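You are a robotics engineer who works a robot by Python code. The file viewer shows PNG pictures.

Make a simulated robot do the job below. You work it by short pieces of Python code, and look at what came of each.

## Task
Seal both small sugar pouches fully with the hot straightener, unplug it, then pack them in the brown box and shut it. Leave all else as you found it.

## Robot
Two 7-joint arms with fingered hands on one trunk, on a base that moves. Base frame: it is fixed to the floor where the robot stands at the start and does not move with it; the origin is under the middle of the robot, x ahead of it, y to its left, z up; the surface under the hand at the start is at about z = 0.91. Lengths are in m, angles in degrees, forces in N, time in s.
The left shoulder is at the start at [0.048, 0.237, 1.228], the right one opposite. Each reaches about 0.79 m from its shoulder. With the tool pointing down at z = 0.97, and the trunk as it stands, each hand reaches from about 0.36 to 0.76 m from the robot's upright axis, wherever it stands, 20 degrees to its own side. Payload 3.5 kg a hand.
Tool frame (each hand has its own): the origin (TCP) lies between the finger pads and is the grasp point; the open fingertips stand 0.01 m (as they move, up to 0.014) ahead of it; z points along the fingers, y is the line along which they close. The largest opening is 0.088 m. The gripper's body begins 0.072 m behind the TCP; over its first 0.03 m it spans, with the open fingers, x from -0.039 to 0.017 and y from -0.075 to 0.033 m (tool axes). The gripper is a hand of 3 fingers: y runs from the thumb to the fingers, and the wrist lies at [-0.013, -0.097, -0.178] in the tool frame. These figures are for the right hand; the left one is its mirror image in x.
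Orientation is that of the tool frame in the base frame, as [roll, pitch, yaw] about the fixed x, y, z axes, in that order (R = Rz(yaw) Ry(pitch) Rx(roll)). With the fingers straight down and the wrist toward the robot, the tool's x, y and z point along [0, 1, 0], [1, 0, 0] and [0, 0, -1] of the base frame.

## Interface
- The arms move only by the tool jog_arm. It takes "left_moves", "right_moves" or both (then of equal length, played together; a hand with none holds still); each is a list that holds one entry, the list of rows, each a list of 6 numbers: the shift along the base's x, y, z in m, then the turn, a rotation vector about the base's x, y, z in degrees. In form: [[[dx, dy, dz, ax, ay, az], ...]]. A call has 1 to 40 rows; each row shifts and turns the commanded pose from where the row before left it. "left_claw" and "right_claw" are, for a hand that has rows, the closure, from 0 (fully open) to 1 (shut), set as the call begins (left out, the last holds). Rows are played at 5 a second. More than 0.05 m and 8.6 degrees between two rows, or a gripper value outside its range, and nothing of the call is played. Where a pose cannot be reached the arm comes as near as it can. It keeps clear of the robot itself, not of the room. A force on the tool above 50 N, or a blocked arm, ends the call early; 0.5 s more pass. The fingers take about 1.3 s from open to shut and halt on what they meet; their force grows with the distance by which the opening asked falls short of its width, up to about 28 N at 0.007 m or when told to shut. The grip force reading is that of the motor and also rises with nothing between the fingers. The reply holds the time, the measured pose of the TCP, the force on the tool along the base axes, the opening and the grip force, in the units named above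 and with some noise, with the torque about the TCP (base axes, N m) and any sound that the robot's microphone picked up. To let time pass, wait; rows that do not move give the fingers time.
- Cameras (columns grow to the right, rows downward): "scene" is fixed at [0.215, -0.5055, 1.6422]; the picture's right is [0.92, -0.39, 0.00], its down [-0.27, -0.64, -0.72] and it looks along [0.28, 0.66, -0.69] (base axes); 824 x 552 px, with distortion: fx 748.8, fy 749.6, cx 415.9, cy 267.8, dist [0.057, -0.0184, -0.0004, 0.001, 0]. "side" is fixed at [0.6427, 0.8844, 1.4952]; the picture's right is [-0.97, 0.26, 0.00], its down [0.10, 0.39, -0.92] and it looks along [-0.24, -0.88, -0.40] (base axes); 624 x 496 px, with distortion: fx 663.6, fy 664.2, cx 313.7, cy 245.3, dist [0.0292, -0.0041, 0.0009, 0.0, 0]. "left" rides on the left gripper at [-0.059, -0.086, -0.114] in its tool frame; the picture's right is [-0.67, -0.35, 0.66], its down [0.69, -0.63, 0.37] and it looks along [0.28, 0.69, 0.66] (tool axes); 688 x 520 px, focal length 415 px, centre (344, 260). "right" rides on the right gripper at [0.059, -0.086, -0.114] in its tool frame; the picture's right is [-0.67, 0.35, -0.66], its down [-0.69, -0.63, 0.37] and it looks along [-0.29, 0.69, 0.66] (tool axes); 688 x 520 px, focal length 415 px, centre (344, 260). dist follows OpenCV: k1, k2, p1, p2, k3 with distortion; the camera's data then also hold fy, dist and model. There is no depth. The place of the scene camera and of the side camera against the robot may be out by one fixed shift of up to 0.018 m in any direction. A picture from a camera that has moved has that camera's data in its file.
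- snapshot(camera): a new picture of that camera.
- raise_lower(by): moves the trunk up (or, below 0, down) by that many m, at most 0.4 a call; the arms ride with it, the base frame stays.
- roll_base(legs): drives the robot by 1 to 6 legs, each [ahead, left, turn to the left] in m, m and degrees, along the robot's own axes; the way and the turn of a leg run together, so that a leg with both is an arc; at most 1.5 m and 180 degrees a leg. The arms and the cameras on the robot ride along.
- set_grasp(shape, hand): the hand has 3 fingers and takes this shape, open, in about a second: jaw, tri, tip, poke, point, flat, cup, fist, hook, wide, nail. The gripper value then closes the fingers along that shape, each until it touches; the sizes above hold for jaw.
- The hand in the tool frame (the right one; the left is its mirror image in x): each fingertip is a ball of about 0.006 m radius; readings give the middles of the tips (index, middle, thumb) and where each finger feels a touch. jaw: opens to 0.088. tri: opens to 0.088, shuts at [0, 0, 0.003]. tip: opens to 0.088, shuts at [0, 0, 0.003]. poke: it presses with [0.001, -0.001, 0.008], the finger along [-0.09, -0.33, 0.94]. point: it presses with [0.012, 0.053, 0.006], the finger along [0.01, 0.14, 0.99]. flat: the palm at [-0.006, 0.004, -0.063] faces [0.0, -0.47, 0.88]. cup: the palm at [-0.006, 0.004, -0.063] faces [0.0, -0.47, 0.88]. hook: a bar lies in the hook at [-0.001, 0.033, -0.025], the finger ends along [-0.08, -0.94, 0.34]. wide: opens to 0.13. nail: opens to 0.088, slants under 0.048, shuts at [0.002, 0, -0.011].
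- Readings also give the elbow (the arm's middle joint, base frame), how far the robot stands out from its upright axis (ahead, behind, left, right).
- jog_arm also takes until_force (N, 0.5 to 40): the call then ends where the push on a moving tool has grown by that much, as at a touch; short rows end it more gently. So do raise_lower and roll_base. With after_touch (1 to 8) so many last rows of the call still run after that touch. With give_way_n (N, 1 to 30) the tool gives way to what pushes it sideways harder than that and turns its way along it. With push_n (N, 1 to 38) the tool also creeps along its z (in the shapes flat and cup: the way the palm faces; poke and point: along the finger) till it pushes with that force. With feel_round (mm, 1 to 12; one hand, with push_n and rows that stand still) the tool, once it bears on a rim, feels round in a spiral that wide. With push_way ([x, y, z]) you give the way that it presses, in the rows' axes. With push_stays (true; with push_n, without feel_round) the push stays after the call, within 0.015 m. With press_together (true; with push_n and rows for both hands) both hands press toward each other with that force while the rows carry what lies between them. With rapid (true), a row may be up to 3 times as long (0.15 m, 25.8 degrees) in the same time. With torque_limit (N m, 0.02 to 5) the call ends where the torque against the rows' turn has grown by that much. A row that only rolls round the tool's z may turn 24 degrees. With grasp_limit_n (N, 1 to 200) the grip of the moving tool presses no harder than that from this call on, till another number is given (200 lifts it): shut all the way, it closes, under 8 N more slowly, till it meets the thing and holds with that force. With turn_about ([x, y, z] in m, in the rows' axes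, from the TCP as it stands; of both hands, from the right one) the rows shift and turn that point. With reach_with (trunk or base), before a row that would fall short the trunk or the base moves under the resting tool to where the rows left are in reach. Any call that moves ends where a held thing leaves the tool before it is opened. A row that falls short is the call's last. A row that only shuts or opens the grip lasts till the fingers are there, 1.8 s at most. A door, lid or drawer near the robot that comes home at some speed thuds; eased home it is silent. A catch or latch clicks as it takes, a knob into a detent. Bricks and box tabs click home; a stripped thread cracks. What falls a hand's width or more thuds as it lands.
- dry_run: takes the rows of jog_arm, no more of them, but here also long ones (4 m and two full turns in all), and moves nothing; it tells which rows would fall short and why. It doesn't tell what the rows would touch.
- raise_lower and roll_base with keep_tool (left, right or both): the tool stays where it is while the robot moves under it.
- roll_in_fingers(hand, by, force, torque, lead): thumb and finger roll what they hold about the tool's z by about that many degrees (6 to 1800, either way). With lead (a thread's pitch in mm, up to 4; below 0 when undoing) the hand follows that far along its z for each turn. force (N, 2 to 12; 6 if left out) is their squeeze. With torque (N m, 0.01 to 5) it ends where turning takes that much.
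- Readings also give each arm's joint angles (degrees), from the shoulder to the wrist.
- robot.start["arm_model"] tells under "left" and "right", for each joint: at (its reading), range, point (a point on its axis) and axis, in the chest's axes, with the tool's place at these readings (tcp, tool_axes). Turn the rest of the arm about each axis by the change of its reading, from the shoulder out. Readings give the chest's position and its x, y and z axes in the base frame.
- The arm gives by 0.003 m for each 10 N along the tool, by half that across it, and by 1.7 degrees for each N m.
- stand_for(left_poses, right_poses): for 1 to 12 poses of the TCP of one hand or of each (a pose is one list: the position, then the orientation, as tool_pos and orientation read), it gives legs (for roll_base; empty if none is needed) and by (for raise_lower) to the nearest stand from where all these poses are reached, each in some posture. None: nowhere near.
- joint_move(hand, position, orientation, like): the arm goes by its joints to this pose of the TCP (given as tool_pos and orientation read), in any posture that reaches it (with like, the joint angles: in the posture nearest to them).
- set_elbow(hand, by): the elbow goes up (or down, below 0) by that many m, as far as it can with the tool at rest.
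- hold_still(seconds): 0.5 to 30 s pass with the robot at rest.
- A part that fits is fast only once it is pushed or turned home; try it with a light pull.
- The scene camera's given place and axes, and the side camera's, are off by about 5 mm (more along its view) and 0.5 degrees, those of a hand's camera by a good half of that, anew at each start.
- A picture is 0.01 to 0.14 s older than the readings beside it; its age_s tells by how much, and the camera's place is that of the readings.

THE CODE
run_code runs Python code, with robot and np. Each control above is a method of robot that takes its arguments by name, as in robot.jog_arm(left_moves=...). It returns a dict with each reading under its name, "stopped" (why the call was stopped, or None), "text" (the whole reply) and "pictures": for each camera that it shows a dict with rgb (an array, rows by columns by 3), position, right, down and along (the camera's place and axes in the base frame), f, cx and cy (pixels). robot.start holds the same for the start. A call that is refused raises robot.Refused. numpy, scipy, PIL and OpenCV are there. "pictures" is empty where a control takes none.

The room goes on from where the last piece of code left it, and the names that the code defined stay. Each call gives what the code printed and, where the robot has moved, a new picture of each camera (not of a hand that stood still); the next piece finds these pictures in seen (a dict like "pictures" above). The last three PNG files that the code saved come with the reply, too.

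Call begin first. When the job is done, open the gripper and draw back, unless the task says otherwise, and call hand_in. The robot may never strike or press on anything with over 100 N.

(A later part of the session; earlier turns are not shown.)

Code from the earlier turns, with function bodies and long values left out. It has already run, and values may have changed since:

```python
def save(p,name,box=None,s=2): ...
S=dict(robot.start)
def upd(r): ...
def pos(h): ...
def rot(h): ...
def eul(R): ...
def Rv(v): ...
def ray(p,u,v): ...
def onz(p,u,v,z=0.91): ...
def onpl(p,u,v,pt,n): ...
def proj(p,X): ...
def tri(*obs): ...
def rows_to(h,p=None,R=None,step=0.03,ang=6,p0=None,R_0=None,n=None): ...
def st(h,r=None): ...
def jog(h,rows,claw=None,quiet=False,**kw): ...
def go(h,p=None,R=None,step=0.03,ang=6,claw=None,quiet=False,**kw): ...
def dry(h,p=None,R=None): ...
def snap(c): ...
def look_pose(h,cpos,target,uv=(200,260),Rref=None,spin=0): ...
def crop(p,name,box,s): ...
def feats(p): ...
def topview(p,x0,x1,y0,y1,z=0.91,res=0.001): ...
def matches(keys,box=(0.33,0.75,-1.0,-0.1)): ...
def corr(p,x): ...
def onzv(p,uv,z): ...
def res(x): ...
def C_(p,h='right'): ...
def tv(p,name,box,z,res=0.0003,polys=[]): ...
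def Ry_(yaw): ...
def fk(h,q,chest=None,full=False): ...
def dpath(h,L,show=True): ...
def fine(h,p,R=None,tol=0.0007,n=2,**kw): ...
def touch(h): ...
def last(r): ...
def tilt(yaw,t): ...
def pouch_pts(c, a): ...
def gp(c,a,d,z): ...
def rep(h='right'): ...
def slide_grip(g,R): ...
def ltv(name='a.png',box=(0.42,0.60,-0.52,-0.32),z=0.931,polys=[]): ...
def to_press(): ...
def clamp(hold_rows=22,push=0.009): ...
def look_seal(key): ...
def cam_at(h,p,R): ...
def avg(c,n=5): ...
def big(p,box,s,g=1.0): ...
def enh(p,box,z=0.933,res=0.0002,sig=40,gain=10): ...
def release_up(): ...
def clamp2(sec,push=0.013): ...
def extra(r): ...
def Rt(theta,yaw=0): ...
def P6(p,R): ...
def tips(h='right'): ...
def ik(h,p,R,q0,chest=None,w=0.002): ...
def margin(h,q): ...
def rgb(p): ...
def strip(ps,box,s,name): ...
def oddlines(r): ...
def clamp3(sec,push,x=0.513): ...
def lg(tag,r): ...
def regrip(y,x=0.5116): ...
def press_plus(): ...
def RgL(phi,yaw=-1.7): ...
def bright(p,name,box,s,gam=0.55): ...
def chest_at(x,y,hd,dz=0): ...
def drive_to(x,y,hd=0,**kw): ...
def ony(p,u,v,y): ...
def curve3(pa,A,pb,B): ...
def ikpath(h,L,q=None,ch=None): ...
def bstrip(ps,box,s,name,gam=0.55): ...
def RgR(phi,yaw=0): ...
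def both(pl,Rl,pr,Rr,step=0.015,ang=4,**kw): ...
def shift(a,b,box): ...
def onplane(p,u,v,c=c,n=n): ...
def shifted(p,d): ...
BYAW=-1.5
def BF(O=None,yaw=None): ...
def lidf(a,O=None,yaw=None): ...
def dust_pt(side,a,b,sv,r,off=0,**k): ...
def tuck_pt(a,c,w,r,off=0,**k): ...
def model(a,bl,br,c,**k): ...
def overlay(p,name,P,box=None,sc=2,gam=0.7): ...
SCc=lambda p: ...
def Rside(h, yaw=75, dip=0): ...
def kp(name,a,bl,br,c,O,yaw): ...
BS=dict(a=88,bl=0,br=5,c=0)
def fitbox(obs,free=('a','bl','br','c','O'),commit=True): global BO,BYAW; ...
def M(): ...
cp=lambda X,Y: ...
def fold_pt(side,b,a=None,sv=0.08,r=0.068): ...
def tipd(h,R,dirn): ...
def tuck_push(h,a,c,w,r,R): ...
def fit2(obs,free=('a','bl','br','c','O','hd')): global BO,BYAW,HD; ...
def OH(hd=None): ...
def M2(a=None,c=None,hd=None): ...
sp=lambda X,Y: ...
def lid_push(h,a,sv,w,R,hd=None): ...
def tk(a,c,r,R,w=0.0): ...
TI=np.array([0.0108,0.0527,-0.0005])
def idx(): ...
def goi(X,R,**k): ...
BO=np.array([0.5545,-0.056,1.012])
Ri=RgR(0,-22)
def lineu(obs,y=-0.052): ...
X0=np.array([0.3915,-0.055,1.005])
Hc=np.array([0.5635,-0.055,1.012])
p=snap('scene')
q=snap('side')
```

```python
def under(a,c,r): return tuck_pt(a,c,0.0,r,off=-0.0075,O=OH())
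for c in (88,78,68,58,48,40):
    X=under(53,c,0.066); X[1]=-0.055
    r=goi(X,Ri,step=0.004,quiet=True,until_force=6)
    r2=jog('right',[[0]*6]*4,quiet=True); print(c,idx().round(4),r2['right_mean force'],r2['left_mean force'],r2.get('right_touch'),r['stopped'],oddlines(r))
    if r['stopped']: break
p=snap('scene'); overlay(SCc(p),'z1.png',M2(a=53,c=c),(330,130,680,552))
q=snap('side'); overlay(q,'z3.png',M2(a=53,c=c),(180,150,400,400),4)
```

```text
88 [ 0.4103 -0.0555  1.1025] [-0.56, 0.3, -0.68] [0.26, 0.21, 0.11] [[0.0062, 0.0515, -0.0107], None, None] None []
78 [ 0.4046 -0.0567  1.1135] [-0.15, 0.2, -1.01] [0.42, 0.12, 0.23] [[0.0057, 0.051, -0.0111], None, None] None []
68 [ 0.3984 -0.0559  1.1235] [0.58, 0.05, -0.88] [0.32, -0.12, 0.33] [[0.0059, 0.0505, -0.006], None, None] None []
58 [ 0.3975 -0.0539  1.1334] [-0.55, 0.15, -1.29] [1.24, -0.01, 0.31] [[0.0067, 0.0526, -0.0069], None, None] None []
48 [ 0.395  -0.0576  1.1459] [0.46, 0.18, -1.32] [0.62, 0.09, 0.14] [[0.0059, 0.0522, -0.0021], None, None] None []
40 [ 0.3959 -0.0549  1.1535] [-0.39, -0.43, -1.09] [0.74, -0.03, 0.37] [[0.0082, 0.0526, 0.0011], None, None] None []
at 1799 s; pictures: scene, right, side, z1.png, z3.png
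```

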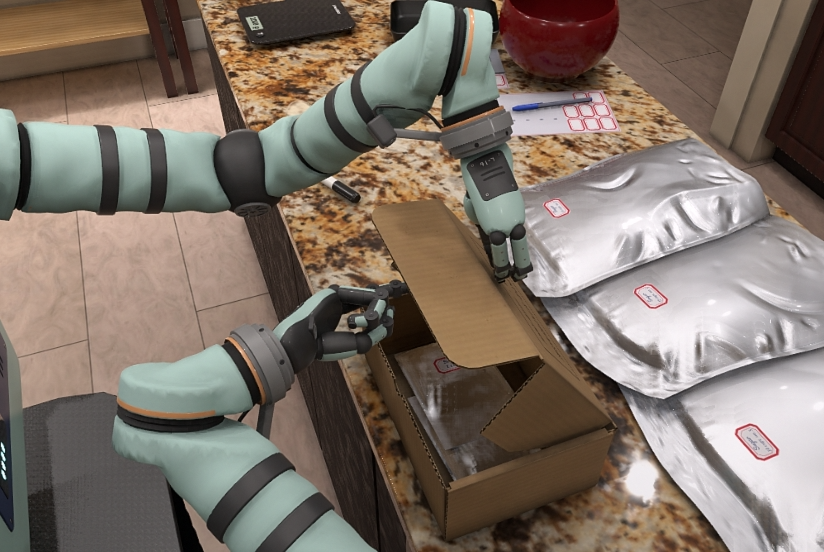

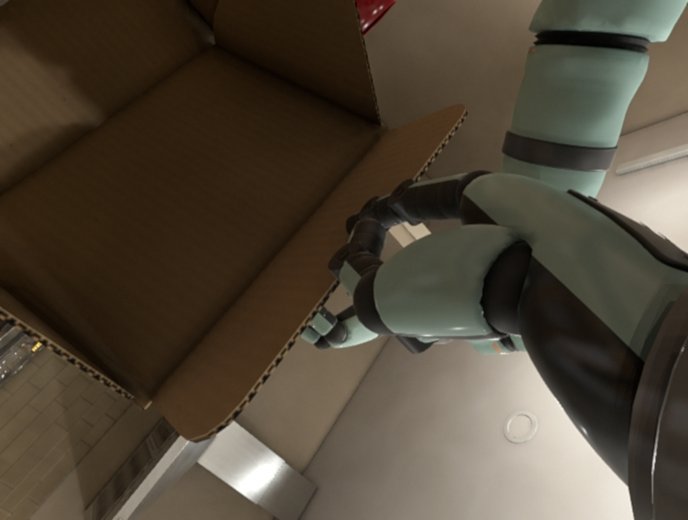

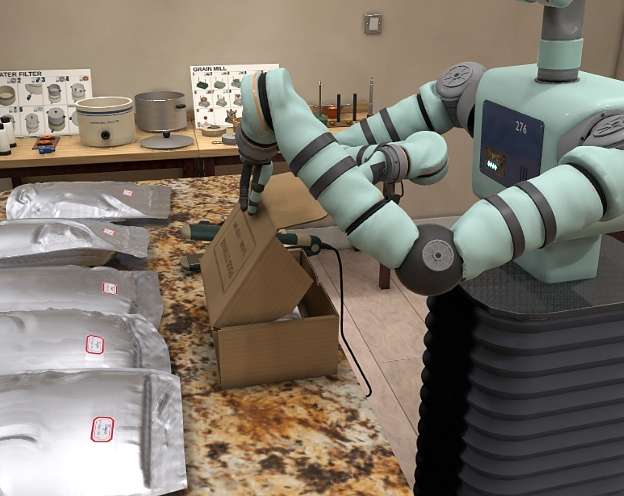

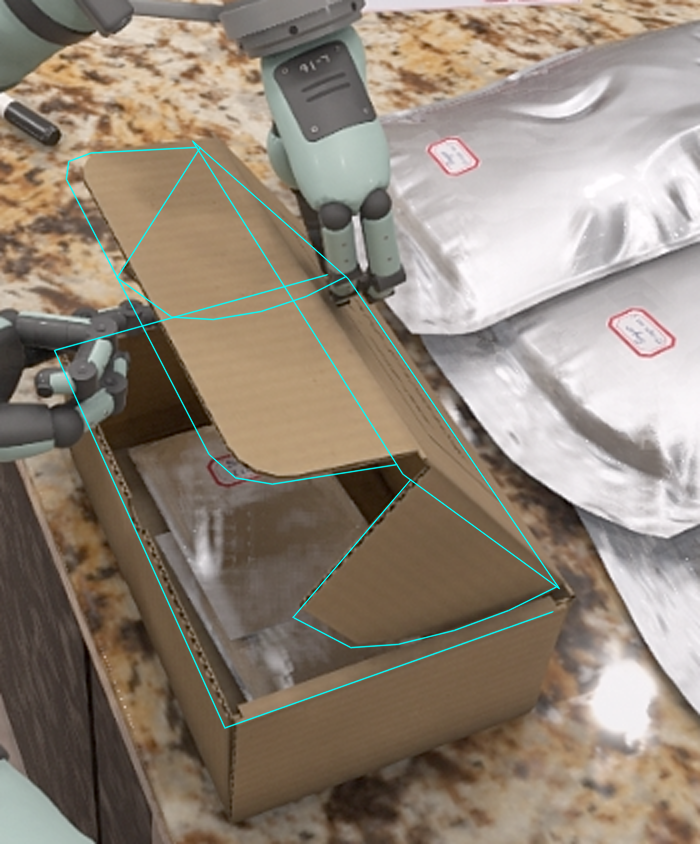

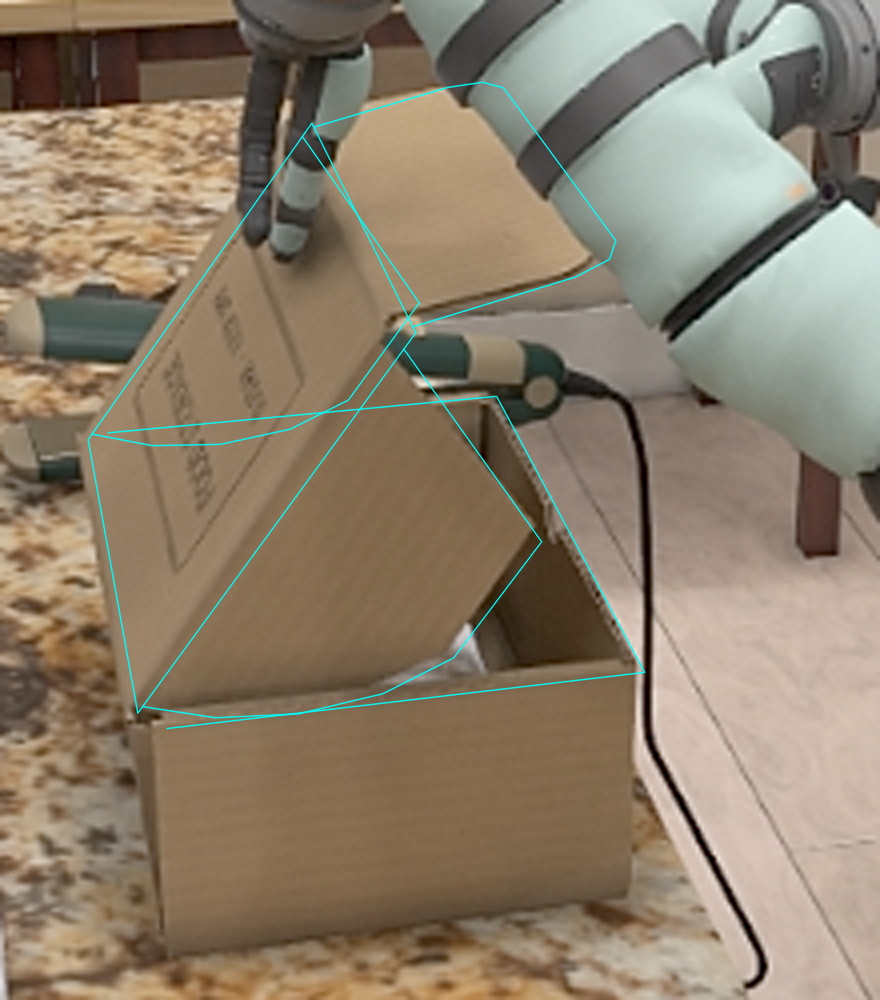

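```python
for X in ((0.398,-0.055,1.12),(0.395,-0.055,1.09),(0.385,-0.055,1.06),(0.38,-0.055,1.04)):
    r=goi(X,Ri,step=0.005,quiet=True,until_force=4)
    r2=jog('right',[[0]*6]*4,quiet=True); print(idx().round(4),r2['right_mean force'],r2.get('right_touch'),r['stopped'],oddlines(r))
p=snap('scene'); overlay(SCc(p),'z1.png',M2(a=32,c=70),(330,130,680,552))
q=snap('side'); overlay(q,'z3.png',M2(a=32,c=70),(180,150,400,400),4)
```

```text
[ 0.3991 -0.054   1.1217] [0.04, 0.01, -0.16] [[0.0058, 0.0486, -0.019], None, None] None []
[ 0.3922 -0.0553  1.0893] [0.27, -0.25, -0.06] None None []
[ 0.3881 -0.0539  1.0592] [0.08, -0.08, 0.29] None None []
[ 0.3799 -0.0556  1.0414] [-0.01, -0.03, 0.12] None None []
at 1809 s; pictures: scene, right, side, z1.png, z3.png
```

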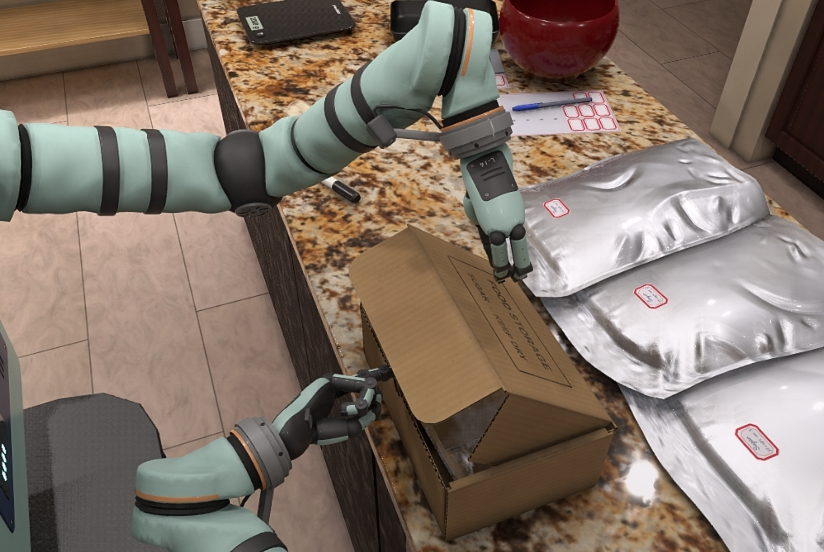

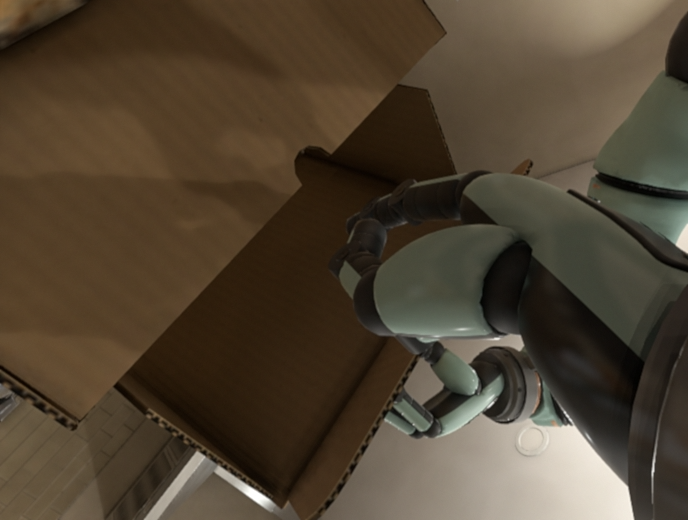

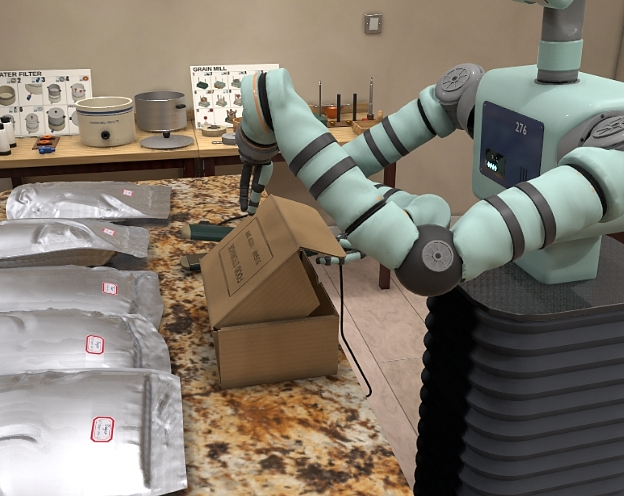

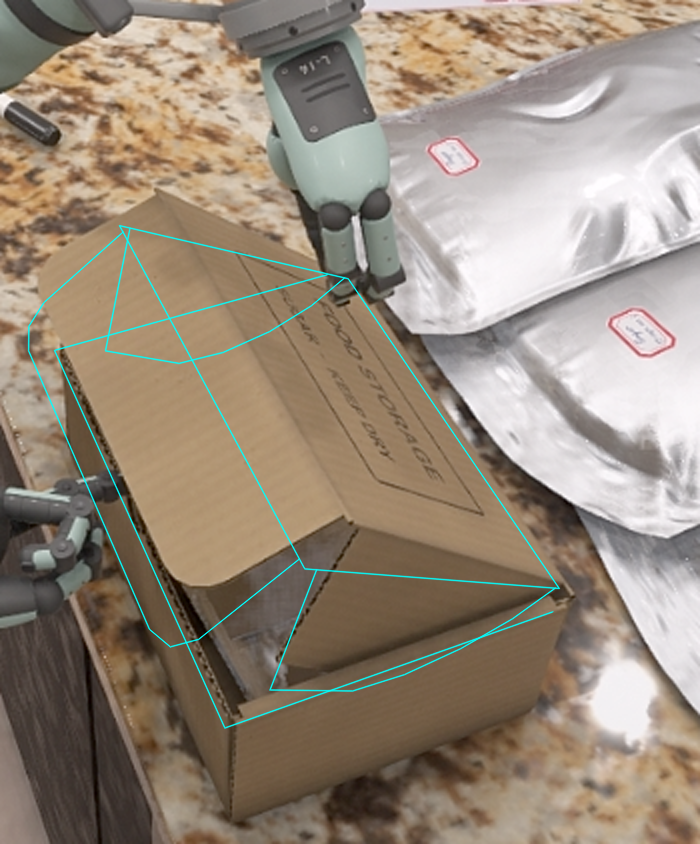

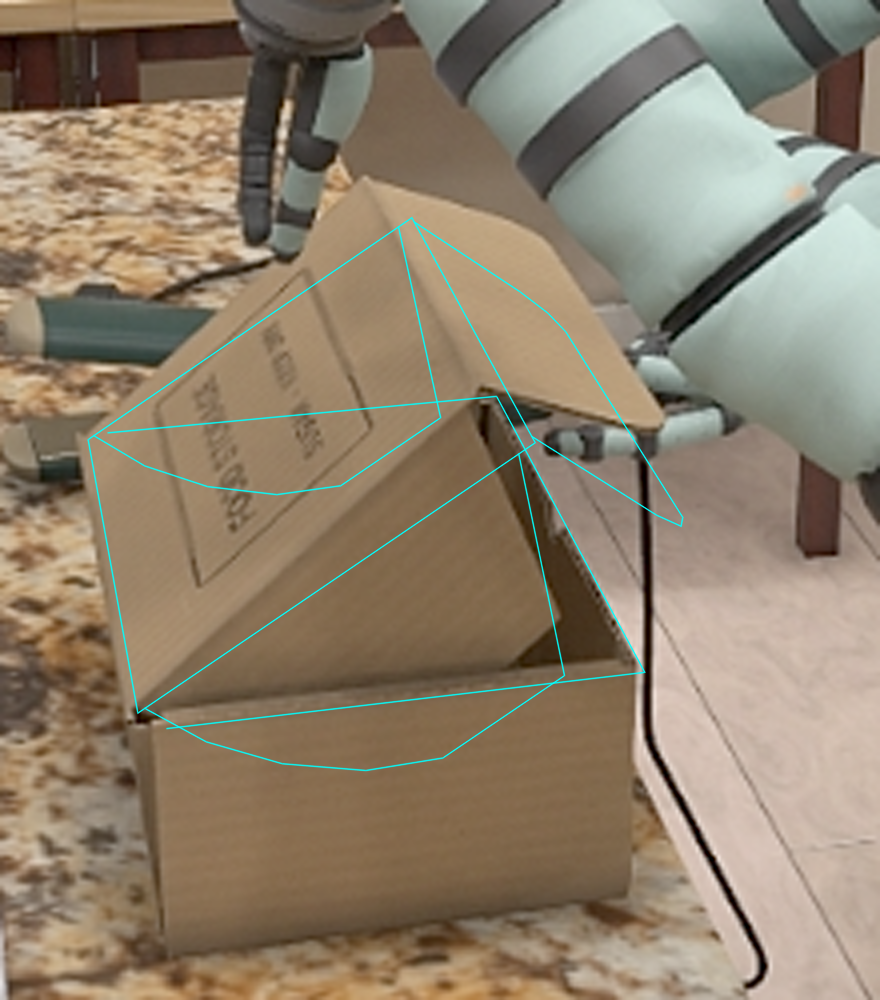

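```python
goi((0.335,-0.055,1.045),Ri,step=0.01)
go('left',(0.55,-0.05,1.15),RgL(82,BYAW),step=0.02,quiet=True)
Rk=RgL(84,BYAW)
go('left',(0.589,-0.05,1.07),Rk,step=0.015,quiet=True)
go('left',(0.589,-0.05,1.002),Rk,step=0.008,until_force=3)
for i in range(7):
    r=jog('left',[[-0.002,0,0,0,0,0]]+[[0]*6]*6,quiet=True); print(pos('left').round(4),r['left_mean force'])
    if r['left_mean force'][0]>0.5: break
ra=C_(avg('right',2)); p=avg('scene',2); crop(p,'z3.png',(330,200,640,552),3)
```

```text
right pos [ 0.317  -0.1057  1.0553] ori [78.0, 89.7, 56.3] F [-1.4, -0.5, 0.4] T [-0.02, 0.02, 0.01] gap 0.0806 grip 0.1 t 1810.3 stop None
left pos [ 0.5878 -0.0509  0.9993] ori [-180.0, -6.0, -2.2] F [-0.3, 0.0, 0.2] T [0.03, 0.04, 0.0] gap 0.0049 grip 0.1 t 1817.5 stop None
[ 0.5852 -0.0503  0.9998] [-0.04, -0.07, 0.27]
[ 0.5838 -0.05    1.0012] [0.01, -0.14, 0.01]
[ 0.5829 -0.0507  1.0009] [0.04, -0.06, -0.2]
[ 0.5802 -0.0506  1.0014] [0.96, 0.24, 0.25]
at 1823 s; pictures: scene, right, left, side, z3.png
```

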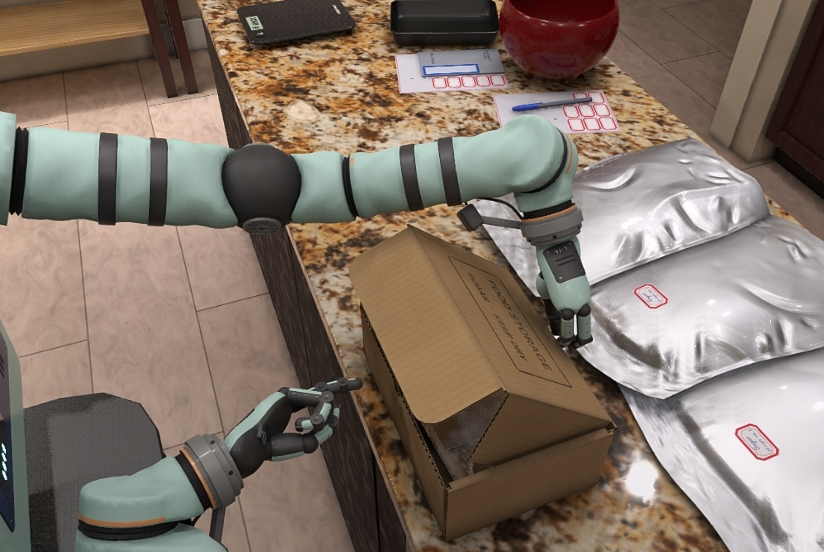

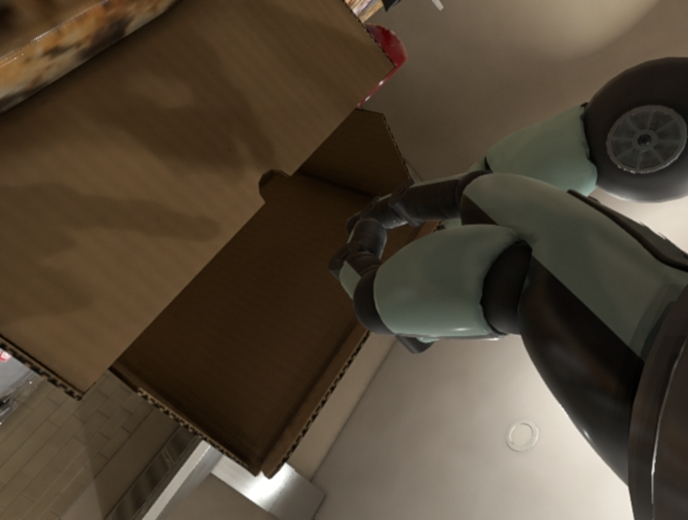

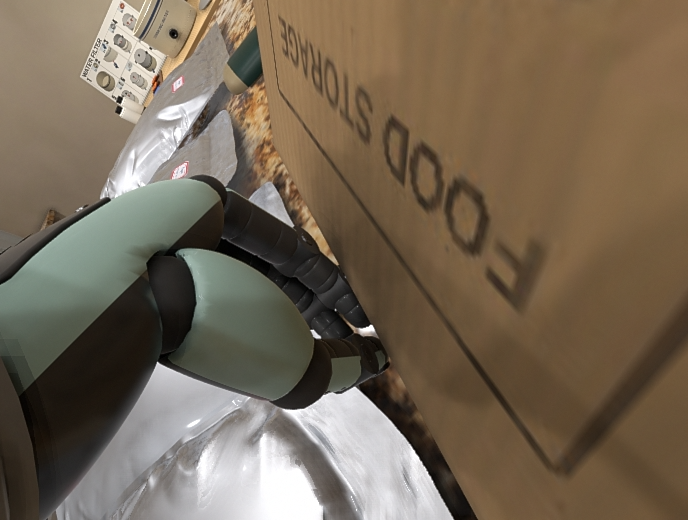

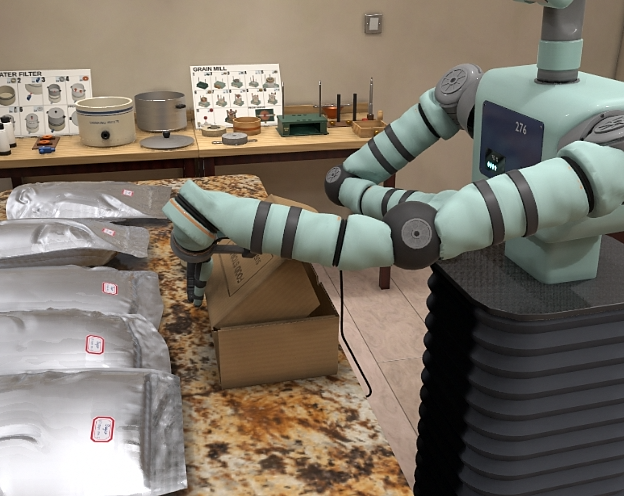

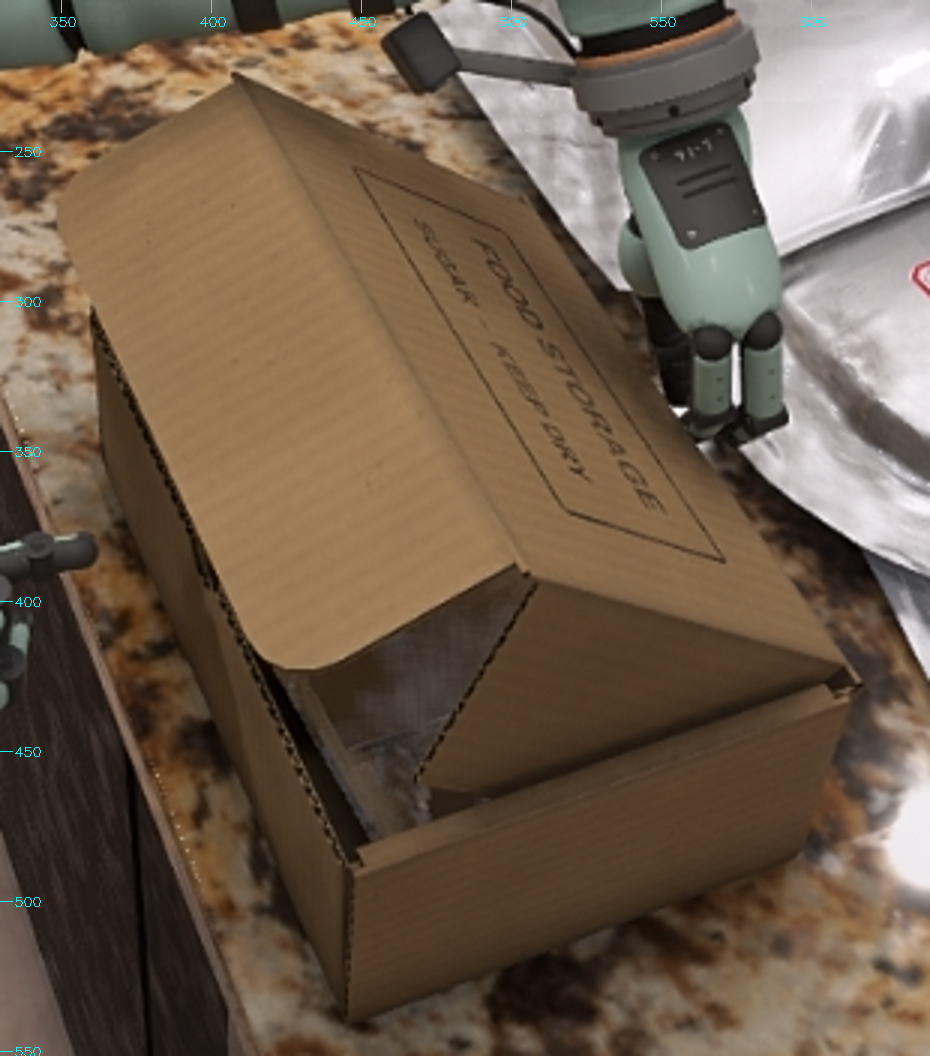

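```python
BOr=BO.copy(); BO=np.array([0.5577,-0.0545,1.012]); HD=0.009; BS.update(a=41,c=62)
c3=lambda X,Y:(330+X/3-0.33,200+Y/3-0.33); ps=SCc(p)
fit2([(ps,'tL',c3(238,77)),(ps,'tR',c3(515,563)),(ps,'tipR',c3(290,667)),(ps,'tipL',c3(64,197)),(ps,'dRt',c3(416,778))],free=('a','c'))
BO=BOr; HD=0.011
def over(a,c,r): 
    X=tuck_pt(a,c,0.0,r,off=0.0075,O=OH()); X[1]=-0.052; return X
a0,c0=BS['a'],BS['c']; X=over(a0,c0-12,0.06); print(X)
Ri=RgR(42,-22)
dpath('right',[(np.array([0.335,-0.055,1.13])-RgR(15,-22)@TI,RgR(15,-22)),(X-Ri@TI,Ri)])
goi((0.338,-0.055,1.13),RgR(15,-22),step=0.015); goi(X,Ri,step=0.01,until_force=3); print(idx(),S['right_joint angles'],S['right_elbow'])
```

```text
{'a': 41.3, 'bl': 89.4, 'br': 91.4, 'c': 65.5, 'Ox': 557.7, 'Oy': -54.5, 'yaw': -2.0, 'hd': 9.0} res [1.6 1.9 2.  0.7 1.9]
[ 0.3776 -0.052   1.1188]
4 right hand would fall short: row 1, 2, 3, 4 (row 1: joint 4 at its end (1 is at the shoulder); short by 0.014 m and 2.0 degrees; another posture of the arm reaches the last pose; with reach_with the robot looks for a place from which the rows are in reach)
right pos [ 0.3185 -0.1053  1.0854] ori [177.7, 84.3, 155.8] F [-0.4, 0.1, -0.3] T [0.01, 0.0, 0.01] gap 0.0806 grip 0.1 t 1824.4 stop None
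right pos [ 0.3262 -0.1057  1.0912] ori [179.8, 79.4, 157.8] F [0.5, 0.0, -0.3] T [0.01, 0.01, -0.03] gap 0.0806 grip 0.1 t 1825.9 stop None
[ 0.3444 -0.0564  1.0805] [-1.9, 0.8, -51.7, 143.9, -18.9, -76.1, -40.4] [-0.0115, -0.2815, 0.936]
at 1826 s; pictures: scene, right, side
```

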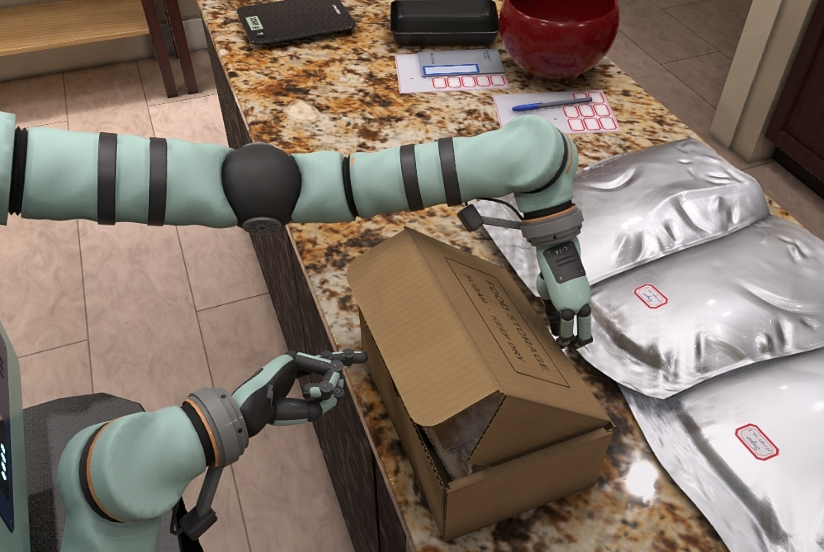

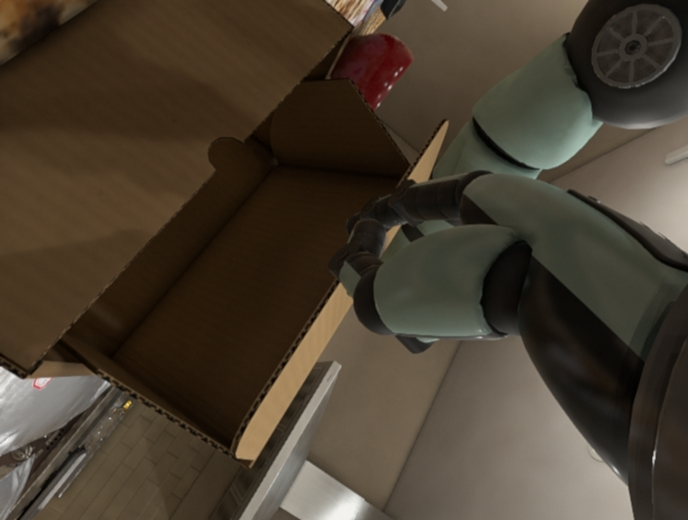

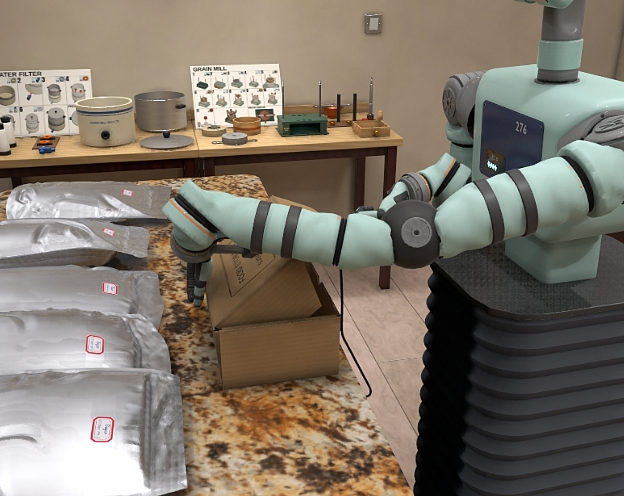

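```python
go('left',pos('left')+[0.006,0,0.0],None,step=0.004,quiet=True)
go('left',pos('left')+[0.0,0,0.05],None,step=0.01)
drive_to(-0.045,-0.06,-16,keep_tool='both'); st('left'); st('right'); print(S['left_joint angles'],S['right_joint angles'])
X=over(a0,c0-12,0.06)
dpath('right',[(np.array([0.338,-0.055,1.13])-RgR(15,-22)@TI,RgR(15,-22)),(X-Ri@TI,Ri),(over(36,100,0.06)-RgR(25,-22)@TI,RgR(25,-22)),(over(22,100,0.06)-RgR(12,-22)@TI,RgR(12,-22))])
```

```text
left pos [ 0.5852 -0.0499  1.051 ] ori [179.9, -6.0, -2.1] F [-0.3, -0.1, 0.4] T [-0.04, -0.01, -0.02] gap 0.0056 grip 0.0 t 1828.3 stop None
base [-0.0433, -0.0618, -16.0] None []
left pos [ 0.5854 -0.0475  1.0511] ori [179.7, -5.8, -1.6] F [-0.6, -0.2, 0.2] T [0.02, -0.04, -0.01] gap 0.0056 grip 0.1 t 1831.1 stop None
right pos [ 0.3251 -0.1024  1.0914] ori [180.0, 79.2, 157.9] F [-0.3, 0.0, 0.2] T [-0.04, -0.03, -0.02] gap 0.0806 grip 0.1 t 1831.1 stop None
[59.4, 26.5, -7.1, 63.5, 99.5, -113.5, -19.9] [8.4, -3.9, -53.1, 132.9, -7.0, -73.0, -43.9]
6 every row is in reach
at 1831 s; pictures: scene, left, side
```

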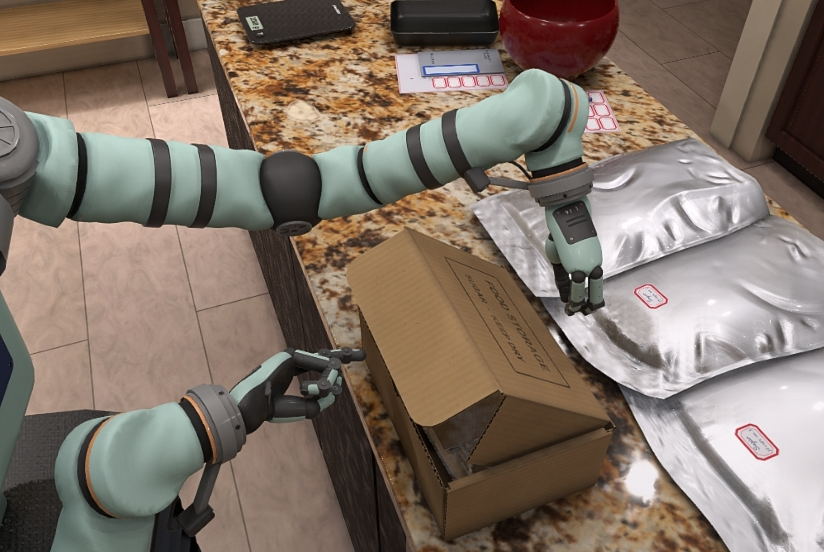

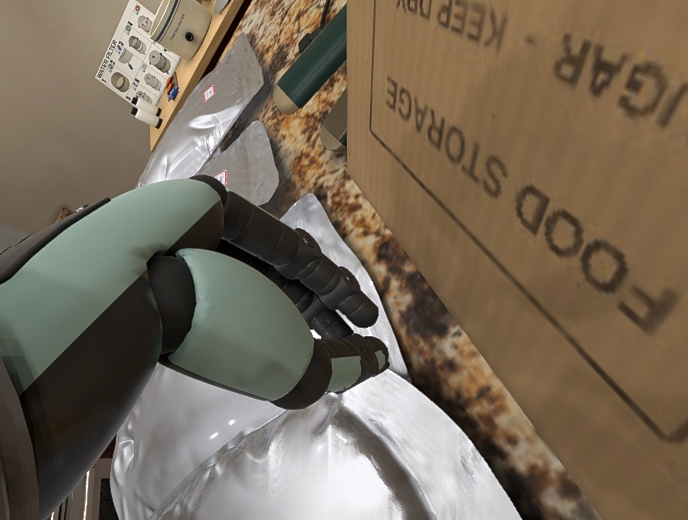

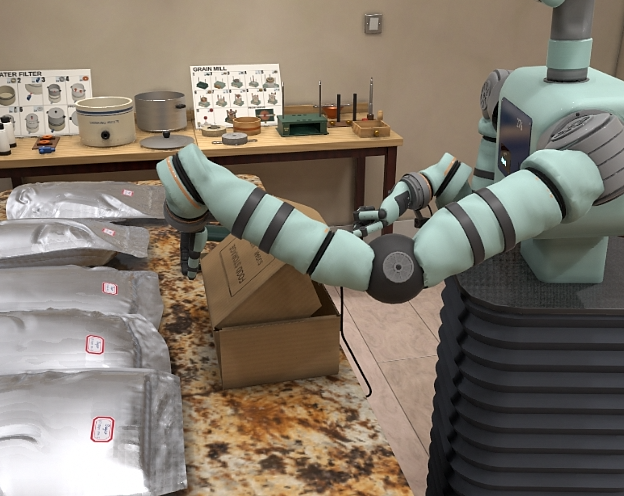

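```python
ps=avg('scene',4); pd=avg('side',4)
crop(ps,'a.png',(330,200,640,552),3); crop(pd,'b.png',(170,180,400,400),4)
overlay(pd,'c.png',M2(a=41,c=65),(170,180,400,400),4)
st('left');st('right');print(idx(),BS)
```

```text
left pos [ 0.5854 -0.0475  1.0511] ori [179.7, -5.8, -1.6] F [-0.6, -0.2, 0.2] T [0.02, -0.04, -0.01] gap 0.0056 grip 0.1 t 1831.1 stop None
right pos [ 0.3251 -0.1024  1.0914] ori [180.0, 79.2, 157.9] F [-0.3, 0.0, 0.2] T [-0.04, -0.03, -0.02] gap 0.0806 grip 0.1 t 1831.1 stop None
[ 0.3433 -0.0531  1.0807] {'a': np.float64(41.265013220265566), 'bl': np.float64(89.43984729899202), 'br': np.float64(91.42453474831176), 'c': np.float64(65.48006632896785)}
at 1831 s; pictures: a.png, b.png, c.png
```

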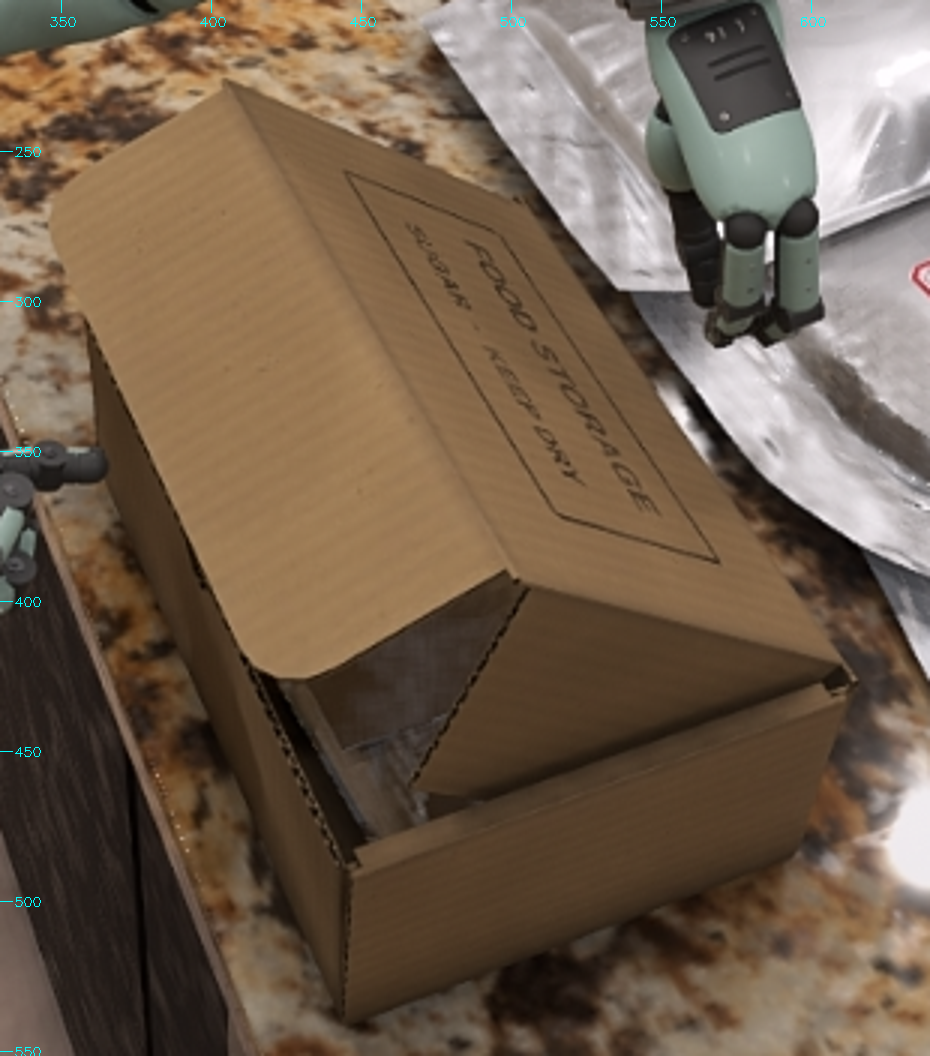

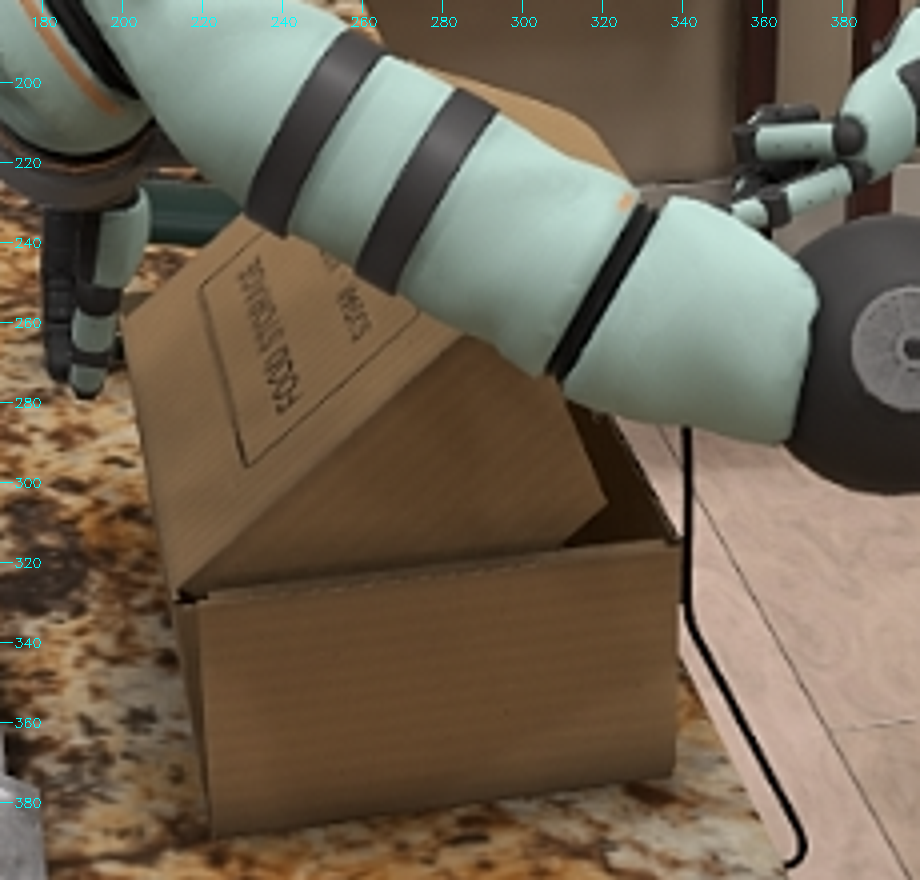

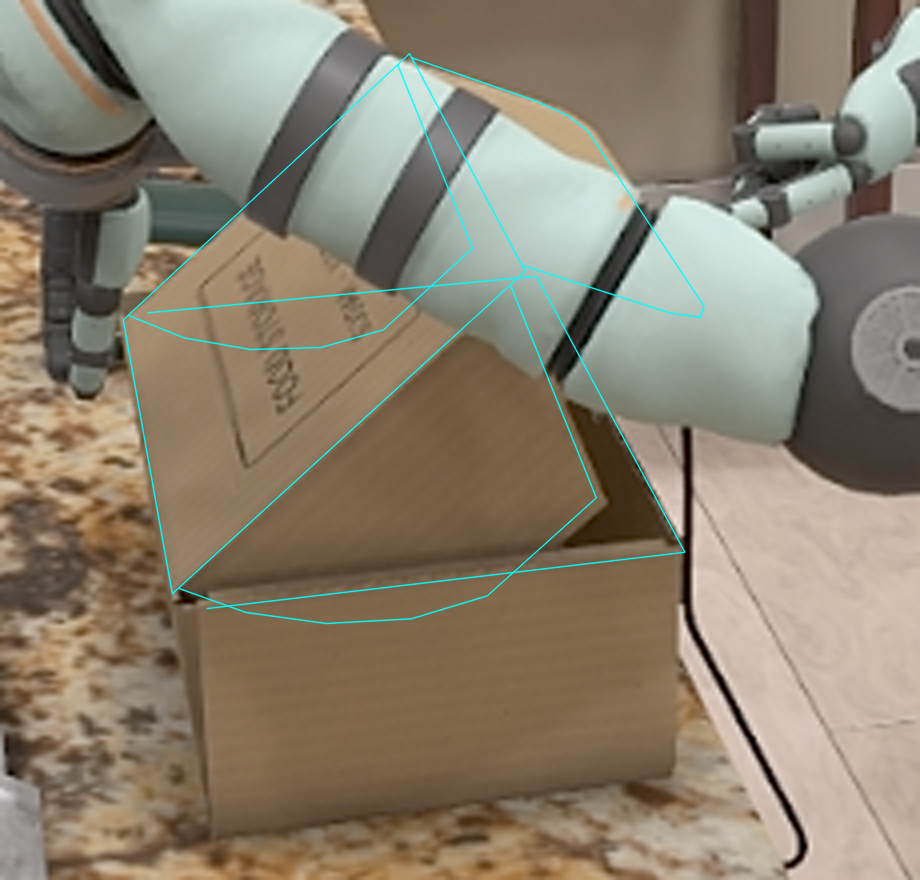

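```python
go('left',[0.585,-0.0475,1.002],RgL(84),step=0.01,until_force=2.5)
Ri=RgR(42,-22)
goi((0.338,-0.055,1.13),RgR(15,-22),step=0.02); print(idx())
X=over(41,53,0.06); print(X)
goi(X,Ri,step=0.015,until_force=2.5); print(idx())
jog('right',[[0]*6]*4); st('left')
ps=snap('scene'); pd=snap('side')
crop(ps,'a.png',(280,170,640,552),3); crop(pd,'b.png',(170,140,420,400),4)
```

```text
left pos [ 0.5846 -0.0492  1.    ] ori [-179.8, -5.8, -1.6] F [-0.7, -0.2, 1.1] T [0.03, 0.01, 0.02] gap 0.0056 grip 0.1 t 1834.1 stop None
right pos [ 0.3231 -0.1055  1.1394] ori [180.0, 75.3, 158.0] F [-0.5, -0.3, 0.7] T [0.02, 0.0, -0.03] gap 0.0806 grip 0.0 t 1836.5 stop None
[ 0.3406 -0.0559  1.1289]
[ 0.3771 -0.052   1.1184]
right pos [ 0.3616 -0.104   1.1255] ori [-179.8, 47.8, 157.9] F [-0.2, -0.6, 1.2] T [0.0, -0.02, -0.01] gap 0.0806 grip 0.1 t 1838.8 stop None
[ 0.375  -0.0528  1.1171]
right pos [ 0.3622 -0.1034  1.1253] ori [-179.7, 47.8, 158.2] F [0.1, -0.2, -0.5] T [0.01, -0.03, 0.0] gap 0.0806 grip 0.0 t 1839.6 stop None
left pos [ 0.5846 -0.0492  0.9999] ori [-179.8, -5.8, -1.6] F [-0.5, 1.1, 0.5] T [0.0, 0.02, 0.02] gap 0.0056 grip 0.0 t 1839.6 stop None
at 1840 s; pictures: scene, right, left, side, a.png, b.png
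```

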